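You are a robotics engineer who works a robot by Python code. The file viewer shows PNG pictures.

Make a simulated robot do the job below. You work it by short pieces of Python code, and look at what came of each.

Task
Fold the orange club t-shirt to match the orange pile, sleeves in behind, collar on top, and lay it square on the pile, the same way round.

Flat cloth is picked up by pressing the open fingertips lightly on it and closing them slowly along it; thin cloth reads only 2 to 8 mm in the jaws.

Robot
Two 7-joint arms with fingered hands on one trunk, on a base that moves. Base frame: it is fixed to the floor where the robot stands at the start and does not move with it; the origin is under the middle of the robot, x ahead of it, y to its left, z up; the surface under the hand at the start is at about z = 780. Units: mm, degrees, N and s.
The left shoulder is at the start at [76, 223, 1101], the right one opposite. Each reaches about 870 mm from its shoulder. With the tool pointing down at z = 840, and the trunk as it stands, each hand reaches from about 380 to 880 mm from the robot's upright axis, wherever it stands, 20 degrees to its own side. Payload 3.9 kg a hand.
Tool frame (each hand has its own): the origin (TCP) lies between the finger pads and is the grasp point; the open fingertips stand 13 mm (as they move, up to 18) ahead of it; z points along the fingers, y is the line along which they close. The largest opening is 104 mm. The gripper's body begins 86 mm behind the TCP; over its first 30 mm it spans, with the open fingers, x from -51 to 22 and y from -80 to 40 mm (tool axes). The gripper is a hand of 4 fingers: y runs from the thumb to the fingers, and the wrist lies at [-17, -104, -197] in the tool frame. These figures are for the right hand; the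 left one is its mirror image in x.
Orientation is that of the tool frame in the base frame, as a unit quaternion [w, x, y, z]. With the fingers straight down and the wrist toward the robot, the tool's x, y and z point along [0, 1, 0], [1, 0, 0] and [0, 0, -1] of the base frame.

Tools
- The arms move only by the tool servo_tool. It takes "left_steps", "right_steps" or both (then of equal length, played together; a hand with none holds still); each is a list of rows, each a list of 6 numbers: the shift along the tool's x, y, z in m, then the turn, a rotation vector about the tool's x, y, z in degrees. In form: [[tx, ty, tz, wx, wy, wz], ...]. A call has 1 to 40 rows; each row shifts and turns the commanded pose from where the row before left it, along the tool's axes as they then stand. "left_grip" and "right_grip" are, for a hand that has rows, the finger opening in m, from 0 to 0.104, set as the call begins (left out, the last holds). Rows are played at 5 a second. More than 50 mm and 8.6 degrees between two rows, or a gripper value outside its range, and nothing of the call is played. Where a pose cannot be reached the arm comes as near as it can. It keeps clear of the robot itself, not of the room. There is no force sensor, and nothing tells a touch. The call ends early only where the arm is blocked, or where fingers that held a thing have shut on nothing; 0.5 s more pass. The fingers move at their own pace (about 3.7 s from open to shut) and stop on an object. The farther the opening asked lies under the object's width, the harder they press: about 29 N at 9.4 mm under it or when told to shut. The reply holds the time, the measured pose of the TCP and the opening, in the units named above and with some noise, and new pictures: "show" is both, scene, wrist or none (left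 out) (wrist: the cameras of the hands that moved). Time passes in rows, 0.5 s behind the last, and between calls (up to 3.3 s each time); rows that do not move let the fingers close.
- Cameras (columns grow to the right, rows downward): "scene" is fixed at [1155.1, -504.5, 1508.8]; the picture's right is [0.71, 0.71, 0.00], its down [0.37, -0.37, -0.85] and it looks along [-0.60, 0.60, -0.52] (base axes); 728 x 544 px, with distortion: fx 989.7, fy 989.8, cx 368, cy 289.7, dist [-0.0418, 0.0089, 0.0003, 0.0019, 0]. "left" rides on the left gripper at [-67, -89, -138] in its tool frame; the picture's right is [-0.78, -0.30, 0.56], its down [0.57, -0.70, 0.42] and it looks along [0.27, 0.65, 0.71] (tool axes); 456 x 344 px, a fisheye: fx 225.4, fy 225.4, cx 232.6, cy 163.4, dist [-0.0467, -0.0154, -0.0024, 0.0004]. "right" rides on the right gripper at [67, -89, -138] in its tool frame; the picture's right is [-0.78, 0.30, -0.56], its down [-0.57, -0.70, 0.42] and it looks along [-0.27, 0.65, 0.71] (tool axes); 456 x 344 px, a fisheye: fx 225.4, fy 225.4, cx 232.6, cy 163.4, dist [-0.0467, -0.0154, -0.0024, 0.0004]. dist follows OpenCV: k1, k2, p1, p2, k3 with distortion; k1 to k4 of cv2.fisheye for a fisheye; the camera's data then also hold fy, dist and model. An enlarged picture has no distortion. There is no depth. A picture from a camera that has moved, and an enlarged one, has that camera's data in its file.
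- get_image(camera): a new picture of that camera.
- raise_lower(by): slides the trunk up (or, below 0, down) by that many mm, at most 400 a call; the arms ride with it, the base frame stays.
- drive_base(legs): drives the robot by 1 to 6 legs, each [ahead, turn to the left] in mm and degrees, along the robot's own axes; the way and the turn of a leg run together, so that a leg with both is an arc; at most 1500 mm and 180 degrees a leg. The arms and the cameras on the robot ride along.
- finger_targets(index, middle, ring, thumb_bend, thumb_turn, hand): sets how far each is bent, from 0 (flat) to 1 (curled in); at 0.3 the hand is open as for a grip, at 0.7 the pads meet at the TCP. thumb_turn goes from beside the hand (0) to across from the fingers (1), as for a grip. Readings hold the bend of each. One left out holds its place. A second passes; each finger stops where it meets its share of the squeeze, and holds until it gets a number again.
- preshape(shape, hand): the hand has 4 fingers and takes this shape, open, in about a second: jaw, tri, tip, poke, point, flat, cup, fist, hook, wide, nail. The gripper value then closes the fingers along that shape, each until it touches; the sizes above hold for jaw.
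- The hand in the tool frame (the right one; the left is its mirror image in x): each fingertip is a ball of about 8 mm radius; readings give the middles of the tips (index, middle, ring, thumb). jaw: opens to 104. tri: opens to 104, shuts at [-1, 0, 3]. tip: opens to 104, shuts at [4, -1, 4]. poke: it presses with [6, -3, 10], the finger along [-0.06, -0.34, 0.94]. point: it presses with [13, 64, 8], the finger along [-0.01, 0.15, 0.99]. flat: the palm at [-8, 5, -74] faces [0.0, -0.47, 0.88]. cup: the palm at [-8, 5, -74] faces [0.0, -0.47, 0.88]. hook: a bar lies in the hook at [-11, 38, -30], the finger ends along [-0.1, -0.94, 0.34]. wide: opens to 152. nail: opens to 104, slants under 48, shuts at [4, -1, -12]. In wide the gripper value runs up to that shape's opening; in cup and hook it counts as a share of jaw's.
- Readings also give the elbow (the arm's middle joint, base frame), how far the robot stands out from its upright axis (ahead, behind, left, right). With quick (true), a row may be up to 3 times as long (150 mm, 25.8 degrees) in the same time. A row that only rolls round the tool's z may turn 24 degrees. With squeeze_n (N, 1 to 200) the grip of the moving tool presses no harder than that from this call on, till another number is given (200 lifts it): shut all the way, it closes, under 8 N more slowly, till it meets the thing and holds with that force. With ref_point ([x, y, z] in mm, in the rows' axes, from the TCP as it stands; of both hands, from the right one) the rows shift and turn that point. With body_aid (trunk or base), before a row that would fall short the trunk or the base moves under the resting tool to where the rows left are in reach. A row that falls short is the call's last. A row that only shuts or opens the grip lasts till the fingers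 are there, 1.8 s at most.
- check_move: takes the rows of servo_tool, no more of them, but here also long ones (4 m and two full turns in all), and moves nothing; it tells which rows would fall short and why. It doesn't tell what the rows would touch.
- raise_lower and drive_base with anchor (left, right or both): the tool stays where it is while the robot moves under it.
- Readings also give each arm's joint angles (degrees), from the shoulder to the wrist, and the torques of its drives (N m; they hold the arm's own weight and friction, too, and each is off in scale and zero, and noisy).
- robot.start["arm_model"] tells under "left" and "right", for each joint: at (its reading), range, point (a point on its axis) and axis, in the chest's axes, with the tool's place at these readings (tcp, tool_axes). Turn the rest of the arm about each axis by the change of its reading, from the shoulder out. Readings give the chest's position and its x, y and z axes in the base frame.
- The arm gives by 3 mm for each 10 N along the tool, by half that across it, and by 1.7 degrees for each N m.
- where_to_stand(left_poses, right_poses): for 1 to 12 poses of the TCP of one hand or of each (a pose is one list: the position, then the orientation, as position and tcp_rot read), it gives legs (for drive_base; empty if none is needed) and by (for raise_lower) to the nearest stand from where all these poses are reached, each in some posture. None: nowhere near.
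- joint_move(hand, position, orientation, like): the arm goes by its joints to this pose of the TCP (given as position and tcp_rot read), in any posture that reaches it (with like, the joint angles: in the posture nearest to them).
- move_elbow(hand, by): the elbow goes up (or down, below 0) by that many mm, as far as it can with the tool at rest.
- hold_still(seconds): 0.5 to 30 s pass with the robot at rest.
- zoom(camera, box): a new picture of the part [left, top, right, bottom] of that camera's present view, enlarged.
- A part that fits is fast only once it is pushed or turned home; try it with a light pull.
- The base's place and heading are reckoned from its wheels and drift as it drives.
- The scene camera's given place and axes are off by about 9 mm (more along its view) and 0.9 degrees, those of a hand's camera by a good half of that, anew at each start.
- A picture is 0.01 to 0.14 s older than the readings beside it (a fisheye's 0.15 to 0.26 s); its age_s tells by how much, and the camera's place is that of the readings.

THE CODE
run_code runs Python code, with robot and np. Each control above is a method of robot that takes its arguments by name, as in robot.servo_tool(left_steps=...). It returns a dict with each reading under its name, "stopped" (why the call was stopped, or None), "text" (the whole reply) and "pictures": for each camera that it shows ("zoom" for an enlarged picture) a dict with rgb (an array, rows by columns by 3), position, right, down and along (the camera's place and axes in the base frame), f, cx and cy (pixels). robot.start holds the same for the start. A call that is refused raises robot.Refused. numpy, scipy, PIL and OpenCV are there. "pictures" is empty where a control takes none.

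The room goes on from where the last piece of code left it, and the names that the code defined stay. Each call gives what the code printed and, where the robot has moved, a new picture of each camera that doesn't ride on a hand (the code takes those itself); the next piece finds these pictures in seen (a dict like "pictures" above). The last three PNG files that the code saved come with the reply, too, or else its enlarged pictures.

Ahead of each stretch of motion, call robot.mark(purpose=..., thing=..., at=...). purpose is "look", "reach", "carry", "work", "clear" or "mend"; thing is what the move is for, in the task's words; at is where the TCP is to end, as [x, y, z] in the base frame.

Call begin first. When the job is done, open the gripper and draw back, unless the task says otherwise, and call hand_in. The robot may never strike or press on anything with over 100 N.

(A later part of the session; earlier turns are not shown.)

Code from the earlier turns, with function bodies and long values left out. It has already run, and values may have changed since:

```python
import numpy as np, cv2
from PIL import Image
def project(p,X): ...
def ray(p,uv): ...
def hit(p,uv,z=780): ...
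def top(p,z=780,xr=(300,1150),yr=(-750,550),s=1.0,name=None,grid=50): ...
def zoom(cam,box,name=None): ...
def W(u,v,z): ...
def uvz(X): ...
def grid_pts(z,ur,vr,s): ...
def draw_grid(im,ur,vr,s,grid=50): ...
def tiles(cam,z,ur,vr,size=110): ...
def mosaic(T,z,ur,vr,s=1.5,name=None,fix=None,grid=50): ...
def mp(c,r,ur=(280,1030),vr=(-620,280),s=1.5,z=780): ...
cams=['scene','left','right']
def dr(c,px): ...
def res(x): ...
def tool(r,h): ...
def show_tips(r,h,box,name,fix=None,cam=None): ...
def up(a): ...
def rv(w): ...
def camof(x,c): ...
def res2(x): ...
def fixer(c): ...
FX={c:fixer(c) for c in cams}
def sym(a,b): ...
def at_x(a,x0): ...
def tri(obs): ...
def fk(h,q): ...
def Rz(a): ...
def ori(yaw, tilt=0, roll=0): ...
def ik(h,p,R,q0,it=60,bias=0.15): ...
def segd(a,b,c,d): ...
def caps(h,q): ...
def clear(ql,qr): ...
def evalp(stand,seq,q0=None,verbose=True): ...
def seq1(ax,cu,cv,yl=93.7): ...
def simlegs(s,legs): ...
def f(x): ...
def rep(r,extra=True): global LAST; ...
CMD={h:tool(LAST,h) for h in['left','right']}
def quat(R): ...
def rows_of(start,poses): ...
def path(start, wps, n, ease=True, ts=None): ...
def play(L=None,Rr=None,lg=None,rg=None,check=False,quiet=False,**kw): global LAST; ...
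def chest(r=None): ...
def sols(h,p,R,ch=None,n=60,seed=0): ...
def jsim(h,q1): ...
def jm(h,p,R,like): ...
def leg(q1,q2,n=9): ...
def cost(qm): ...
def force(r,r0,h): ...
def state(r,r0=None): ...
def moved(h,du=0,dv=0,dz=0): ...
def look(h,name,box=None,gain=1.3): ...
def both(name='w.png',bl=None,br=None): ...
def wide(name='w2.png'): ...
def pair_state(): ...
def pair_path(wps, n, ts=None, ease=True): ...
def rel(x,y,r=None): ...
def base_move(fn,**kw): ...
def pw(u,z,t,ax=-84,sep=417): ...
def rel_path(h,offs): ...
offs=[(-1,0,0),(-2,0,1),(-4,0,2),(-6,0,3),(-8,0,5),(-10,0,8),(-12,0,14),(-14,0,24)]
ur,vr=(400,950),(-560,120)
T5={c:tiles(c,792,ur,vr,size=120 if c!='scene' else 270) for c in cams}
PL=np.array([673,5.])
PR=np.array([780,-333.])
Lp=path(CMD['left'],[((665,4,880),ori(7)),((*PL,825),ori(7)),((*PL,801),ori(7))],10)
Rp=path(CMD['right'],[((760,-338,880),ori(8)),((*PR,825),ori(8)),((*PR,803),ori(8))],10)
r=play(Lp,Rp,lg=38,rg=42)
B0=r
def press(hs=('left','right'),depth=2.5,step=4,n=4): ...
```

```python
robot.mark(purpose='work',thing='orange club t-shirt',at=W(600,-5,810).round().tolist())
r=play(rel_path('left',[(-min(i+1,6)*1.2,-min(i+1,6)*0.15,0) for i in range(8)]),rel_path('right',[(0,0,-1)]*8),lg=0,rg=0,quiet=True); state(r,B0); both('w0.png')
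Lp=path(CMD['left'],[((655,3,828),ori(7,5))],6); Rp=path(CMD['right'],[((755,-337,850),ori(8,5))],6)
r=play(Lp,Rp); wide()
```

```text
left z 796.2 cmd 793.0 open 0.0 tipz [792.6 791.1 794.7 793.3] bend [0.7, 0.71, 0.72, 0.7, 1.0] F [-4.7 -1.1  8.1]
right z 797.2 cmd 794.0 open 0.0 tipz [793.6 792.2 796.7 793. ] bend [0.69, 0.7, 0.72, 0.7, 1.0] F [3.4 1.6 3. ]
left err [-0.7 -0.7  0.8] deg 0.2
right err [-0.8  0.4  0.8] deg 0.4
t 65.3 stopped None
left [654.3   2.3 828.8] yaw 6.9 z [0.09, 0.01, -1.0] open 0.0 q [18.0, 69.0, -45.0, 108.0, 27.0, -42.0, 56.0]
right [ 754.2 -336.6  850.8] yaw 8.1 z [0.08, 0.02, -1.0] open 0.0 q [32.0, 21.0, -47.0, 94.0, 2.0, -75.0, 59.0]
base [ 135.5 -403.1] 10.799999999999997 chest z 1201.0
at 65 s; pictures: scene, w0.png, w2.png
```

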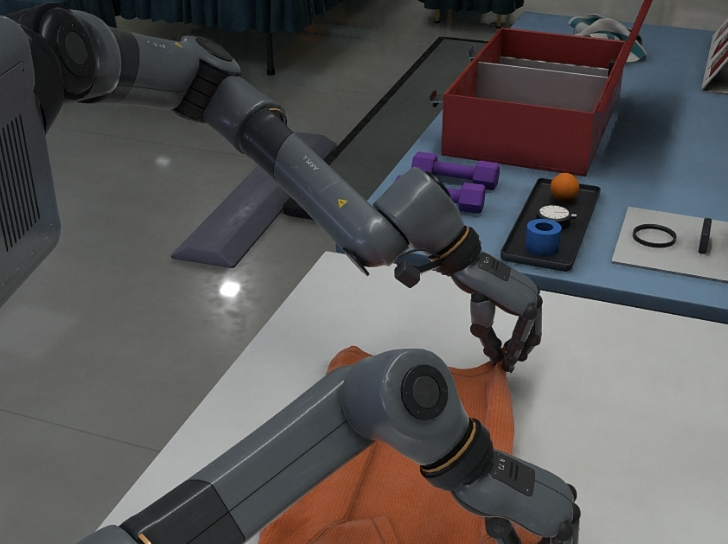

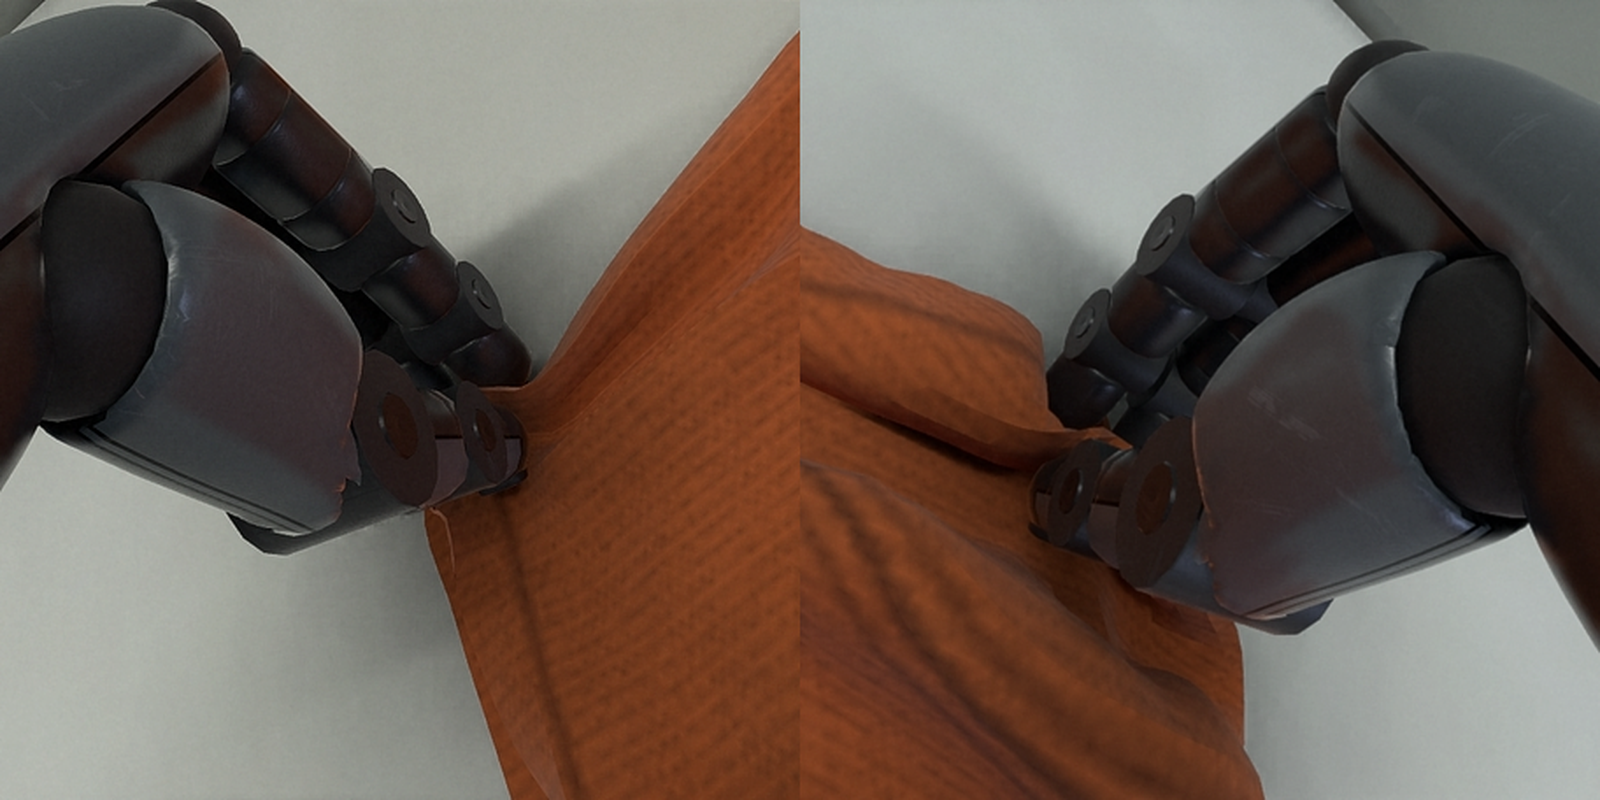

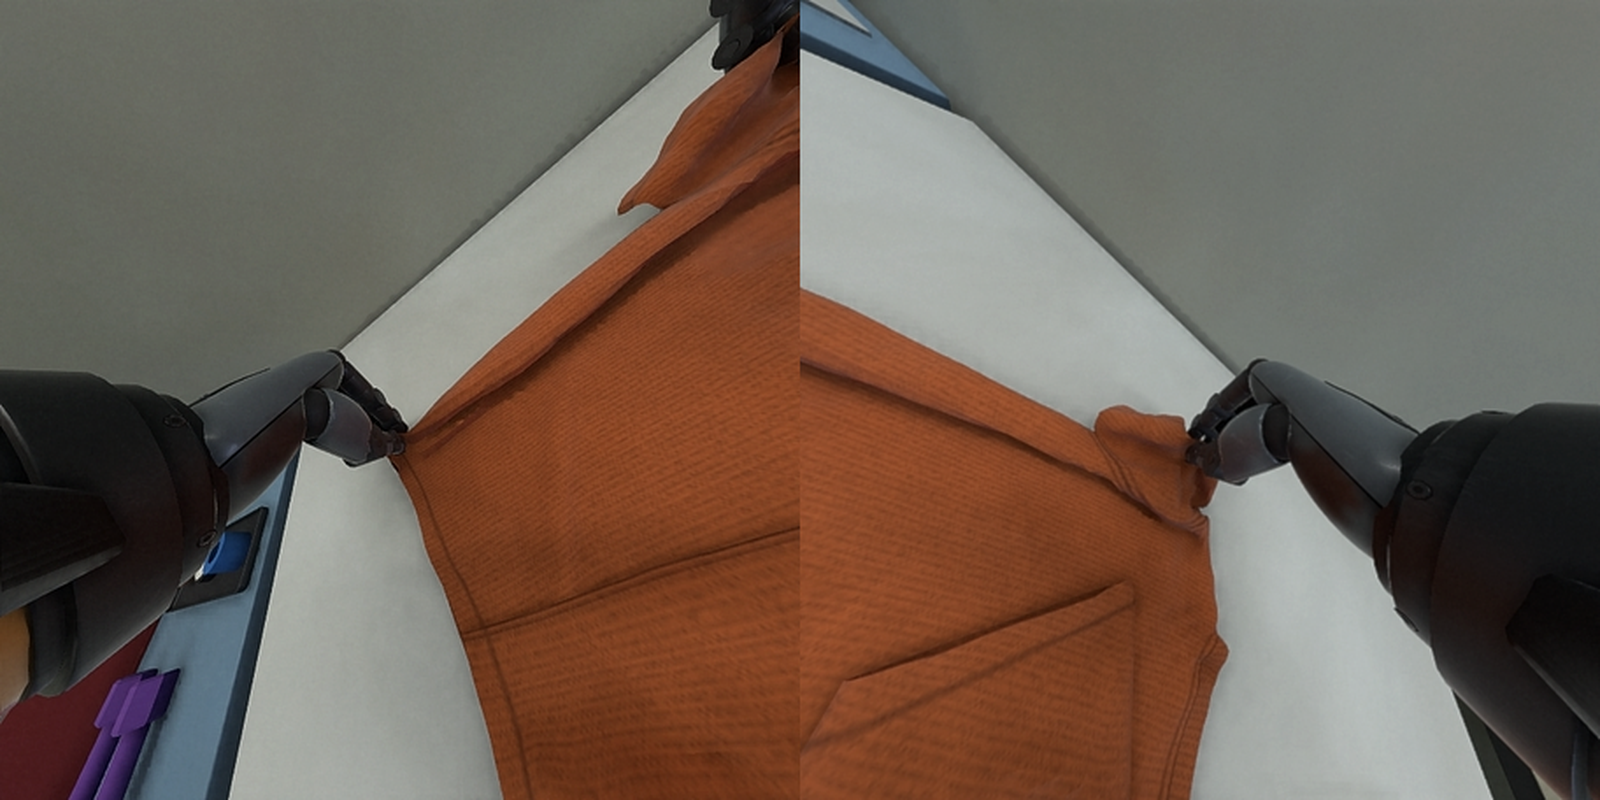

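```python
def onl(u): return 3+(u-655)*0.13
def onr(u): return -337+(u-755)*0.14
ts=[0,.25,.5,.78,1]
Lp=path(CMD['left'],[((645,onl(645),840),ori(7,8)),((625,onl(625),847),ori(7,12)),((606,onl(606),838),ori(7,16)),((594,onl(594),824),ori(7,18))],16,ts=ts)
Rp=path(CMD['right'],[((738,onr(738),897),ori(8,8)),((680,onr(680),908),ori(8,12)),((622,onr(622),868),ori(8,16)),((590,onr(590),830),ori(8,18))],16,ts=ts)
play(Lp,Rp,check=True)
robot.mark(purpose='work',thing='orange club t-shirt',at=Rp[-1][0].round().tolist())
r=play(Lp,Rp); wide()
ur,vr=(400,800),(-560,120)
T6={c:tiles(c,798,ur,vr,size=150 if c!='scene' else 270) for c in cams}
ims=[draw_grid(mosaic(T6[c],798,ur,vr,1.5,None,FX[c]),ur,vr,1.5) for c in cams]
Image.fromarray(np.vstack([np.array(i) for i in ims])).save('m.png')
```

```text
every row is in reach
left fingertips at the last pose, as now bent (base frame): [[544.0, 247.0, 822.0], [536.0, 263.0, 821.0], [522.0, 276.0, 824.0], [529.0, 248.0, 819.0]]
right fingertips at the last pose, as now bent (base frame): [[688.0, -62.0, 828.0], [697.0, -78.0, 826.0], [703.0, -95.0, 830.0], [680.0, -76.0, 824.0]]
left err [-0.4 -0.   1. ] deg 0.5
right err [-0.4 -0.1  0.2] deg 0.5
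t 69.1 stopped None
left [593.6  -4.9 825. ] yaw 6.8 z [0.3, 0.04, -0.95] open 0.0 q [-8.0, 67.0, -30.0, 116.0, -6.0, -32.0, 71.0]
right [ 589.6 -360.2  830.2] yaw 7.8 z [0.3, 0.05, -0.95] open 0.0 q [9.0, 31.0, -63.0, 118.0, -32.0, -77.0, 77.0]
base [ 135.5 -403.1] 10.799999999999997 chest z 1200.7
at 70 s; pictures: scene, w2.png, m.png
```

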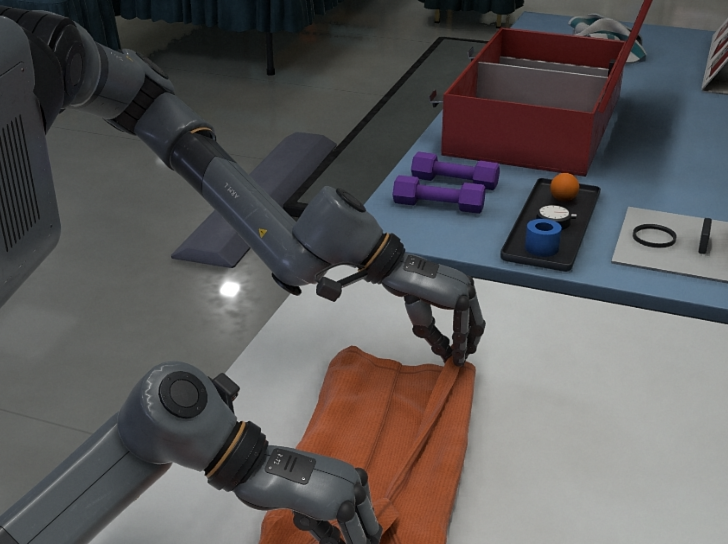

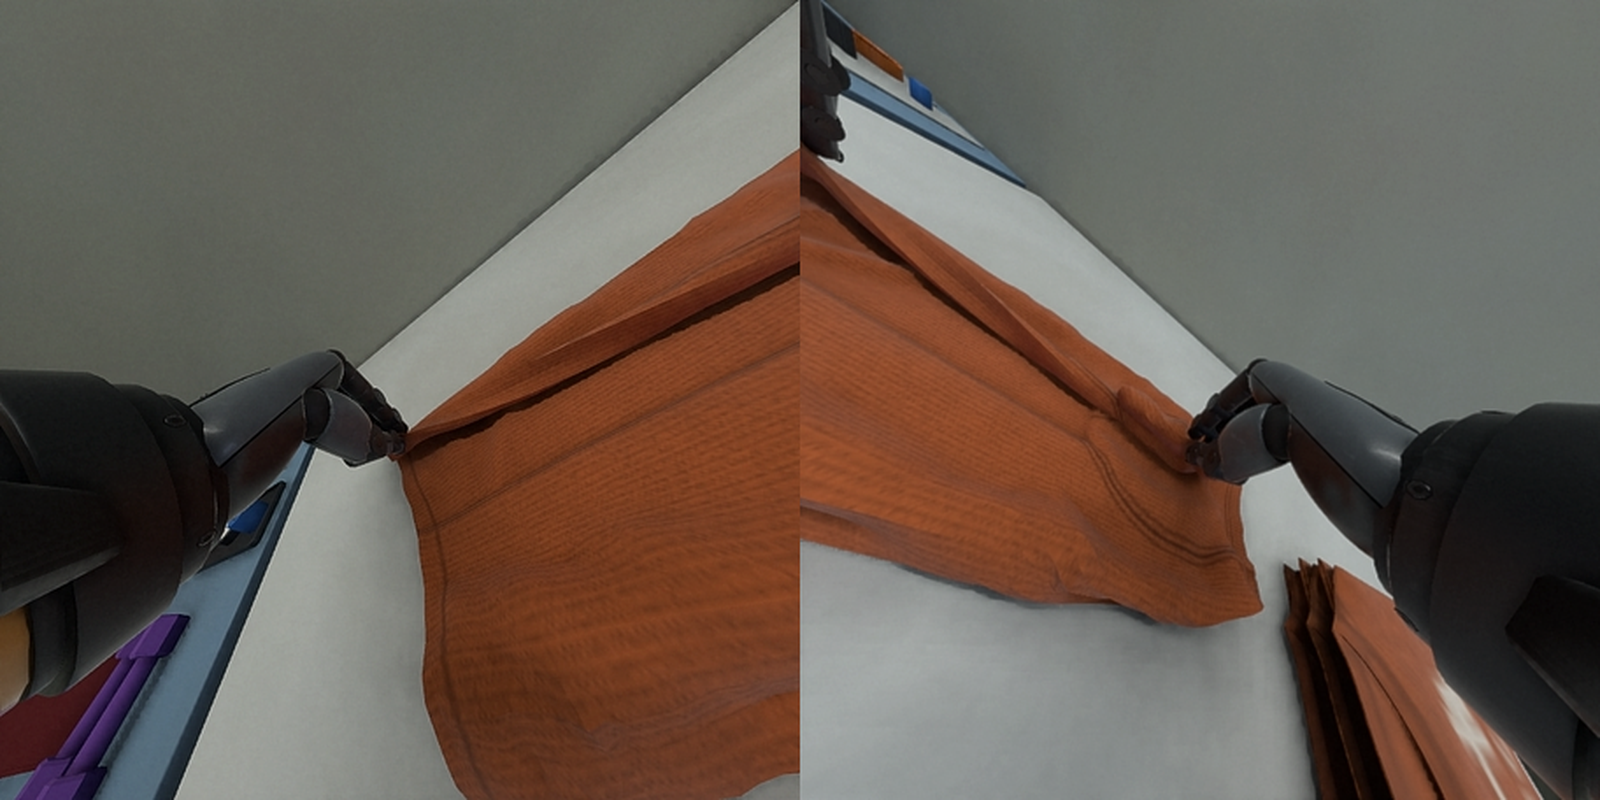

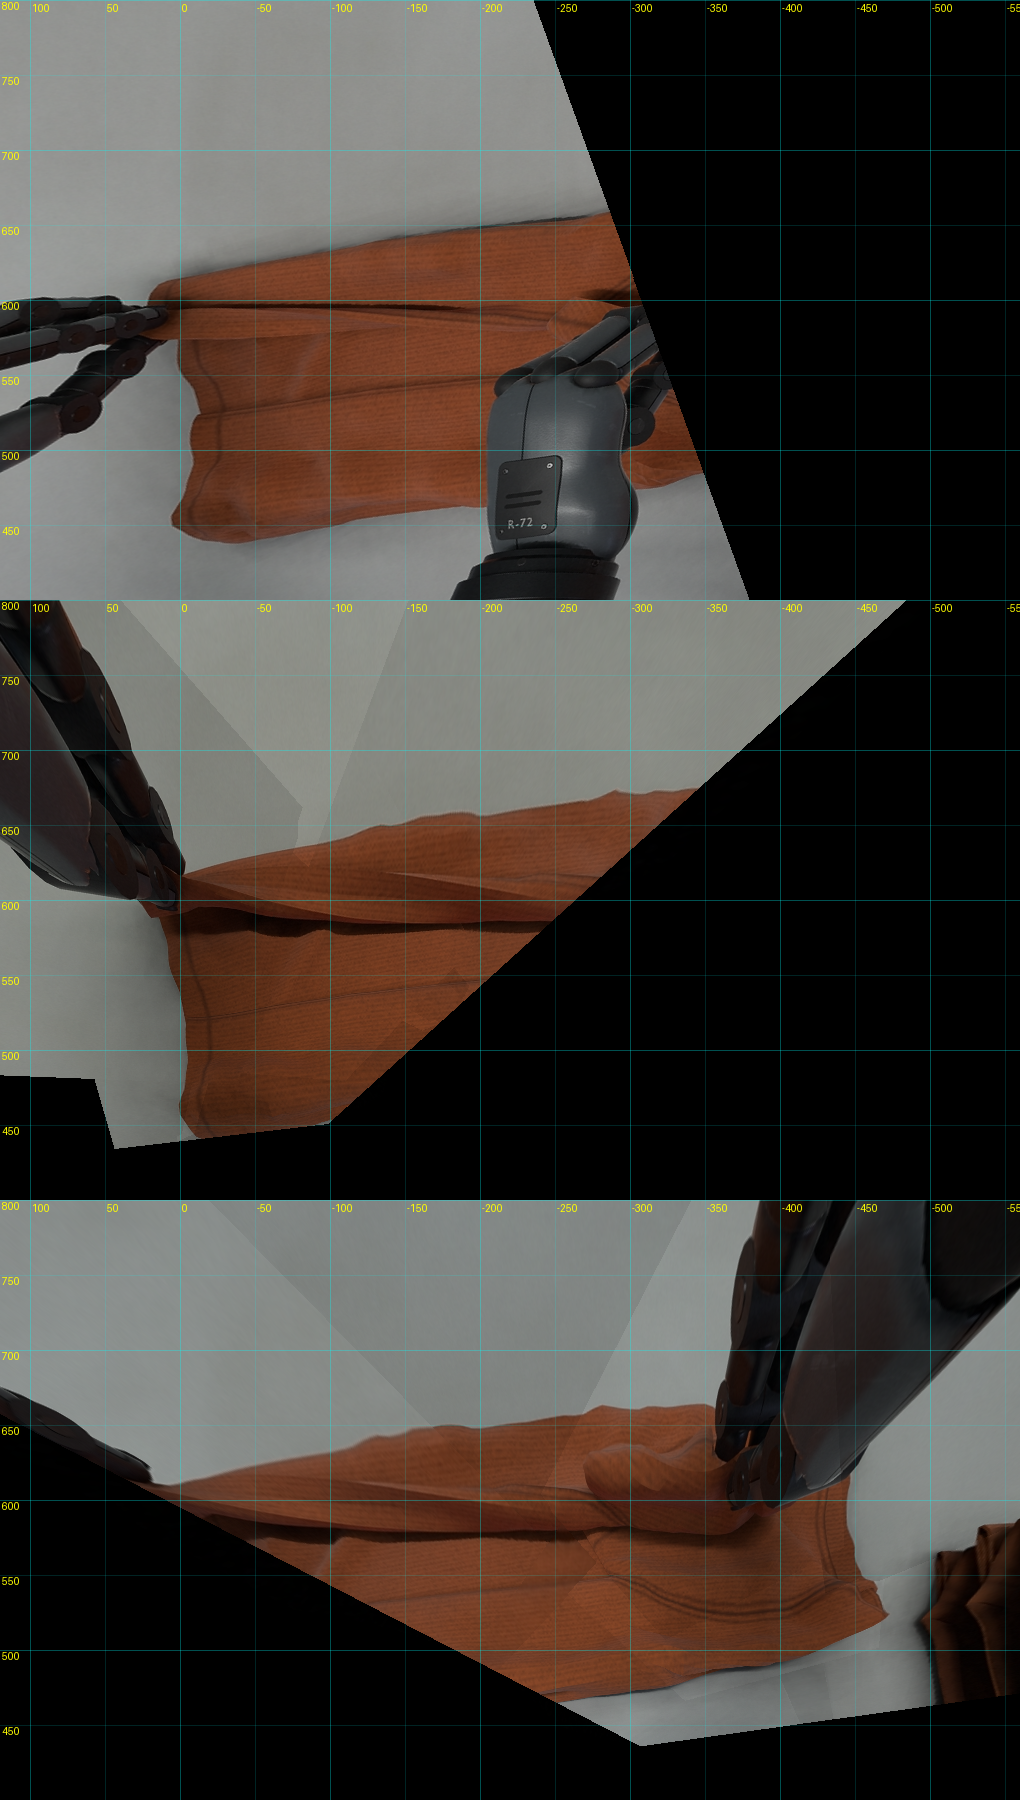

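```python
zz=zoom('scene',[240,320,540,544],'zs.png')
a=zoom('right',[60,90,280,310],'zr.png')
```

```text
at 70 s; pictures: zs.png, zr.png
```

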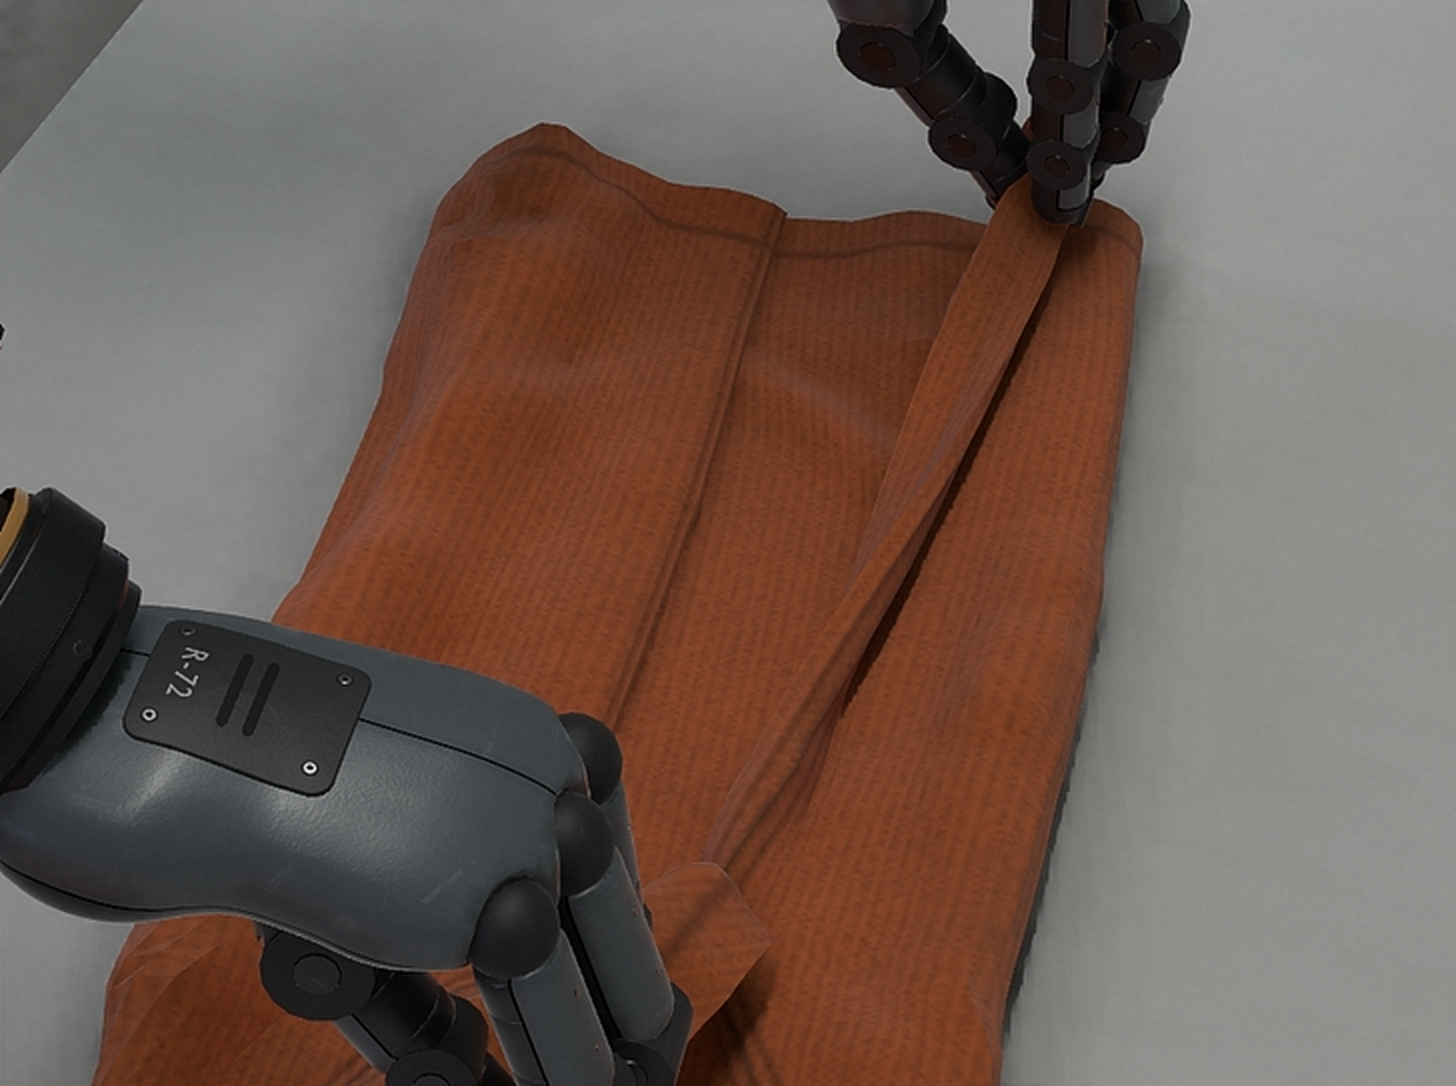

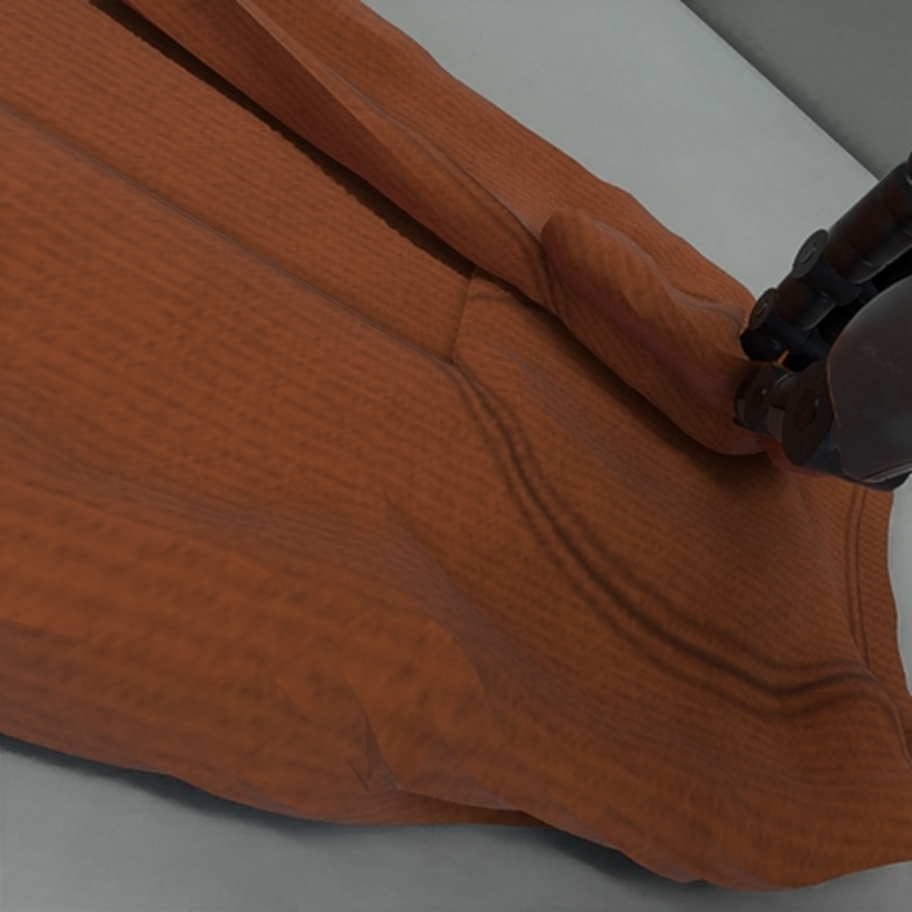

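```python
ts=[0,.35,.65,1]
Lp=path(CMD['left'],[((606,onl(606),836),ori(7,20)),((612,onl(612),832),ori(7,24)),((601,onl(601),820),ori(7,28))],10,ts=ts)
Rp=path(CMD['right'],[((632,onr(632),872),ori(8,20)),((652,onr(652),864),ori(8,24)),((619,onr(619),829),ori(8,28))],10,ts=ts)
robot.mark(purpose='work',thing='orange club t-shirt',at=Rp[-1][0].round().tolist())
r=play(Lp,Rp)
def three(ur,vr,z,cs=cams,s=1.5,name='m.png',size=150):
    T={c:tiles(c,z,ur,vr,size=size if c!='scene' else 270) for c in cs}
    Image.fromarray(np.vstack([np.array(draw_grid(mosaic(T[c],z,ur,vr,s,None,FX[c]),ur,vr,s)) for c in cs])).save(name); return T
T6=three((400,800),(-560,120),798)
```

```text
left err [-0.7  0.4  0.5] deg 0.2
right err [-1.  -0.1  0.2] deg 0.4
t 72.4 stopped None
left [600.3  -3.6 820.5] yaw 6.8 z [0.46, 0.06, -0.88] open 0.0 q [-16.0, 52.0, -22.0, 110.0, -25.0, -22.0, 73.0]
right [ 618.  -356.1  829.2] yaw 7.7 z [0.46, 0.07, -0.88] open 0.0 q [9.0, 31.0, -64.0, 112.0, -43.0, -70.0, 85.0]
base [ 135.5 -403.1] 10.799999999999997 chest z 1200.6
at 73 s; pictures: scene, m.png
```

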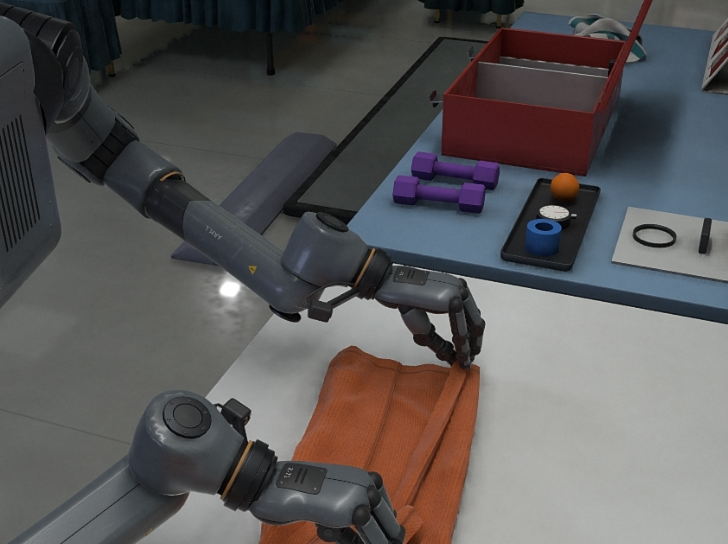

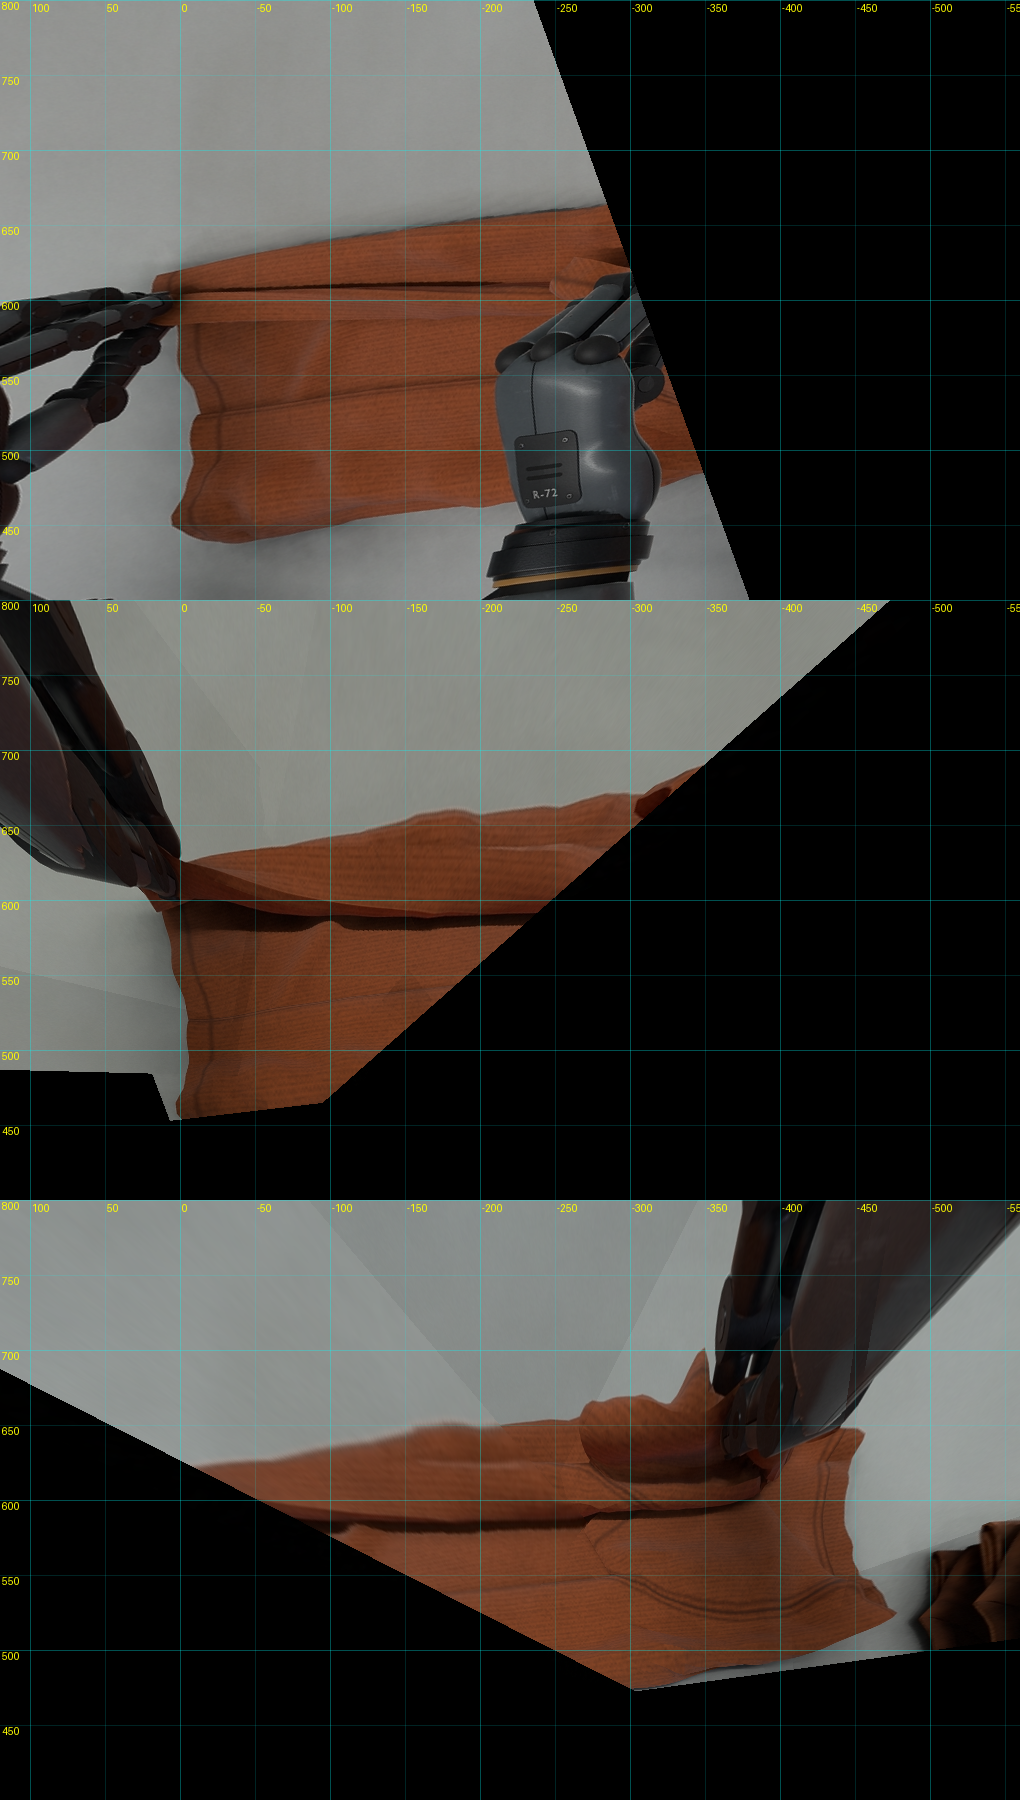

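```python
Lp=path(CMD['left'],[((594,onl(594),819),ori(7,32))],6)
Rp=path(CMD['right'],[((600,onr(600),832),ori(8,30)),((578,onr(578),826),ori(8,32))],6)
robot.mark(purpose='work',thing='orange club t-shirt',at=Rp[-1][0].round().tolist())
r=play(Lp,Rp)
zz=zoom('scene',[240,320,540,544],'zs.png')
a=zoom('right',[60,90,280,310],'zr.png')
def scene_width(vs=(-20,-100,-200,-280),z=797):
    T=tiles('scene',z,(400,750),(-330,60),size=270); ur,vr=(400,750),(-330,60); m=mosaic(T,z,ur,vr,2,None,FX['scene']).astype(int)
    o=(m[...,0]-m[...,2]>35)
    for v in vs:
        i=np.where(o[:,int((vr[1]-v)*2)])[0]; print(v,ur[1]-i.min()/2,ur[1]-i.max()/2)
scene_width()
```

```text
left err [-0.5  0.   0.4] deg 0.5
right err [-0.4  0.6  0.3] deg 0.2
t 74.3 stopped None
left [593.5  -4.9 819.4] yaw 6.5 z [0.52, 0.07, -0.85] open 0.0 q [-20.0, 44.0, -17.0, 108.0, -33.0, -16.0, 73.0]
right [ 577.6 -361.1  826.3] yaw 7.8 z [0.52, 0.07, -0.85] open 0.0 q [5.0, 33.0, -68.0, 113.0, -53.0, -72.0, 90.0]
base [ 135.5 -403.1] 10.799999999999997 chest z 1200.1
-20 621.5 441.0
-100 633.0 449.5
-200 645.5 462.0
-280 654.0 556.0
at 74 s; pictures: scene, zs.png, zr.png
```

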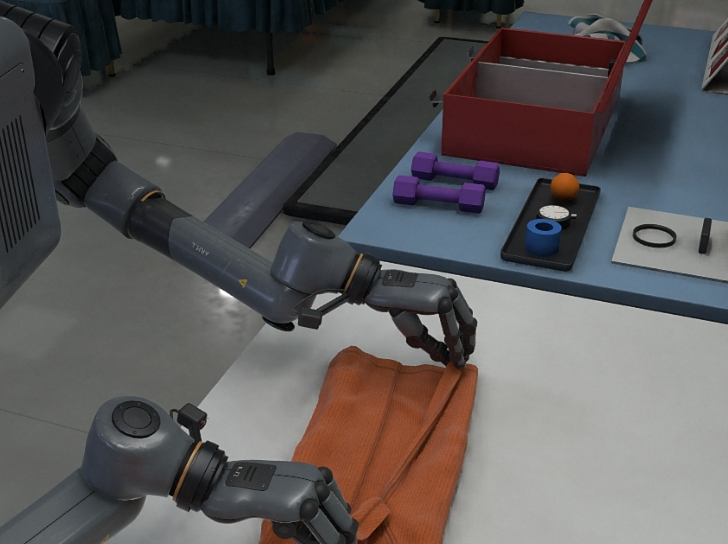

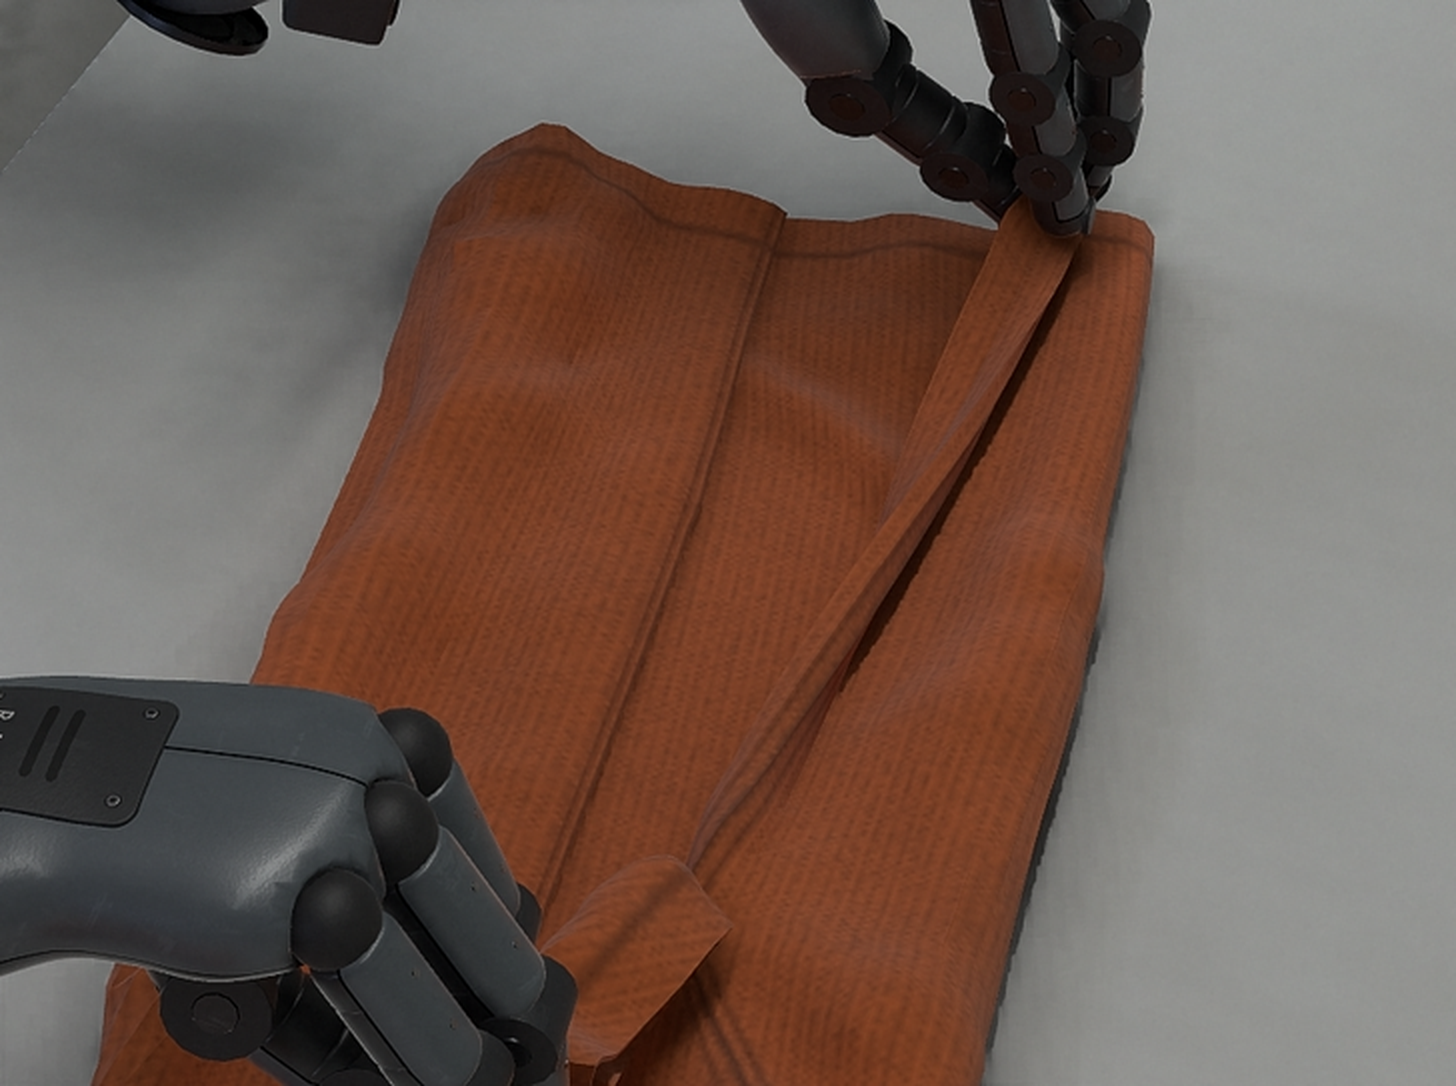

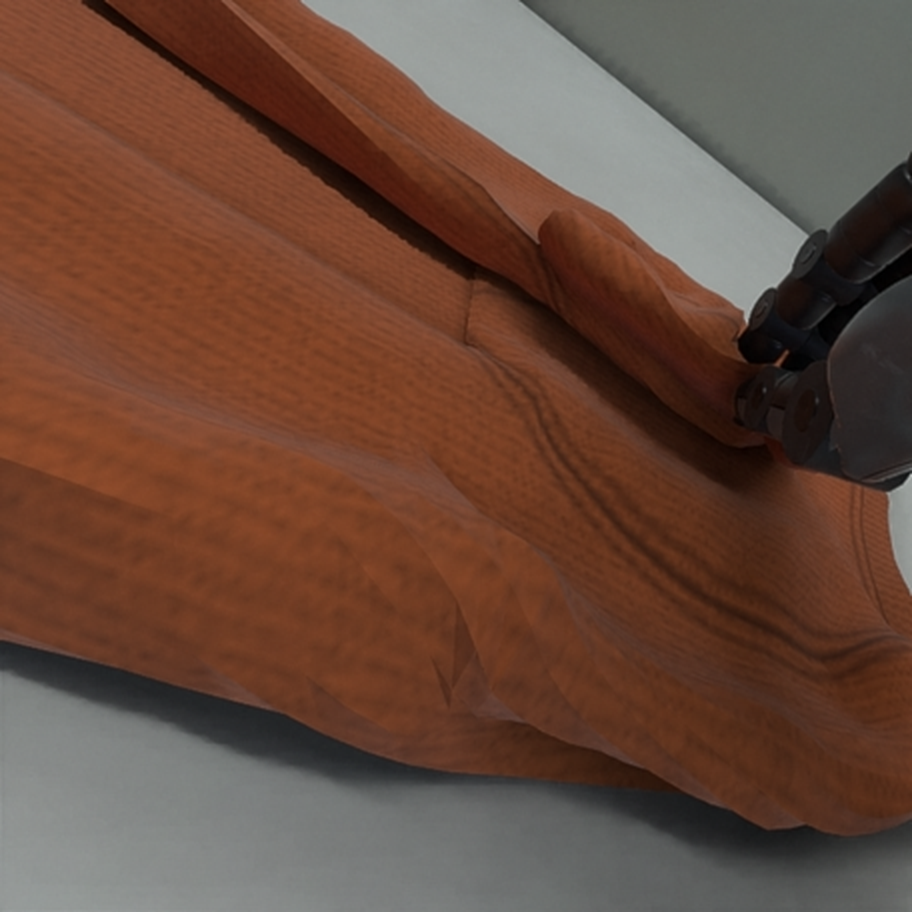

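```python
Lp=path(CMD['left'],[((602,onl(602),819),ori(7,32))],5)
Rp=path(CMD['right'],[((606,onr(606),836),ori(8,32)),((622,onr(622),828),ori(8,32))],5)
robot.mark(purpose='work',thing='orange club t-shirt',at=Rp[-1][0].round().tolist())
r=play(Lp,Rp,quiet=True); scene_width()
offs=[(-1,0,0),(-2,0,1),(-4,0,2),(-7,0,3),(-11,-1,5),(-16,-2,8),(-22,-3,14),(-28,-4,24)]
Lp=rel_path('left',offs); Rp=rel_path('right',offs)
Lp+=path(Lp[-1],[((560,-5,890),ori(7,20)),((545,0,960),ori(7,0))],8); Rp+=path(Rp[-1],[((590,-360,900),ori(8,20)),((625,-370,975),ori(8,0))],8)
play(Lp,Rp,check=True)
robot.mark(purpose='clear',thing='orange club t-shirt',at=Lp[-1][0].round().tolist())
r=play(Lp,Rp,lg=45,rg=45)
T7=three((380,780),(-560,120),798,s=1.8,size=120)
```

```text
-20 626.5 441.5
-100 639.0 449.5
-200 651.5 461.5
-280 660.0 417.0
every row is in reach
left fingertips at the last pose, as now bent (base frame): [[497.0, 229.0, 957.0], [489.0, 245.0, 956.0], [476.0, 258.0, 960.0], [481.0, 230.0, 958.0]]
right fingertips at the last pose, as now bent (base frame): [[723.0, -57.0, 971.0], [732.0, -73.0, 970.0], [739.0, -90.0, 975.0], [716.0, -72.0, 972.0]]
left err [ 0.1 -0.6  0.3] deg 0.3
right err [-0.5 -0.4 -0.2] deg 0.3
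t 80.6 stopped None
left [545.1  -0.6 960.3] yaw 7.1 z [-0.0, -0.0, -1.0] open 43.8 q [-35.0, 105.0, 14.0, 136.0, 51.0, -41.0, 61.0]
right [ 624.5 -370.4  974.8] yaw 8.2 z [0.0, 0.0, -1.0] open 45.8 q [24.0, 18.0, -40.0, 127.0, 1.0, -108.0, 51.0]
base [ 135.5 -403.1] 10.799999999999997 chest z 1200.3
at 81 s; pictures: scene
```

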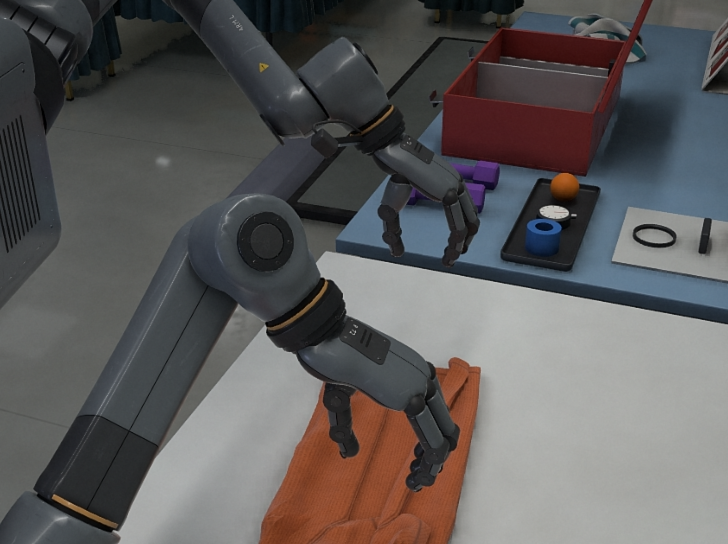

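```python
rep(LAST)
ur,vr=(380,780),(-560,120)
T7={c:tiles(c,798,ur,vr,size=120 if c!='scene' else 270) for c in cams}; R7=LAST
for c in T7: mosaic(T7[c],798,ur,vr,2.2,'s7_'+c+'.png',FX[c])
```

```text
t 80.6 stopped None
left [545.1  -0.6 960.3] yaw 7.1 z [-0.0, -0.0, -1.0] open 43.8 q [-35.0, 105.0, 14.0, 136.0, 51.0, -41.0, 61.0]
right [ 624.5 -370.4  974.8] yaw 8.2 z [0.0, 0.0, -1.0] open 45.8 q [24.0, 18.0, -40.0, 127.0, 1.0, -108.0, 51.0]
base [ 135.5 -403.1] 10.799999999999997 chest z 1200.3
at 81 s; pictures: s7_scene.png, s7_left.png, s7_right.png
```

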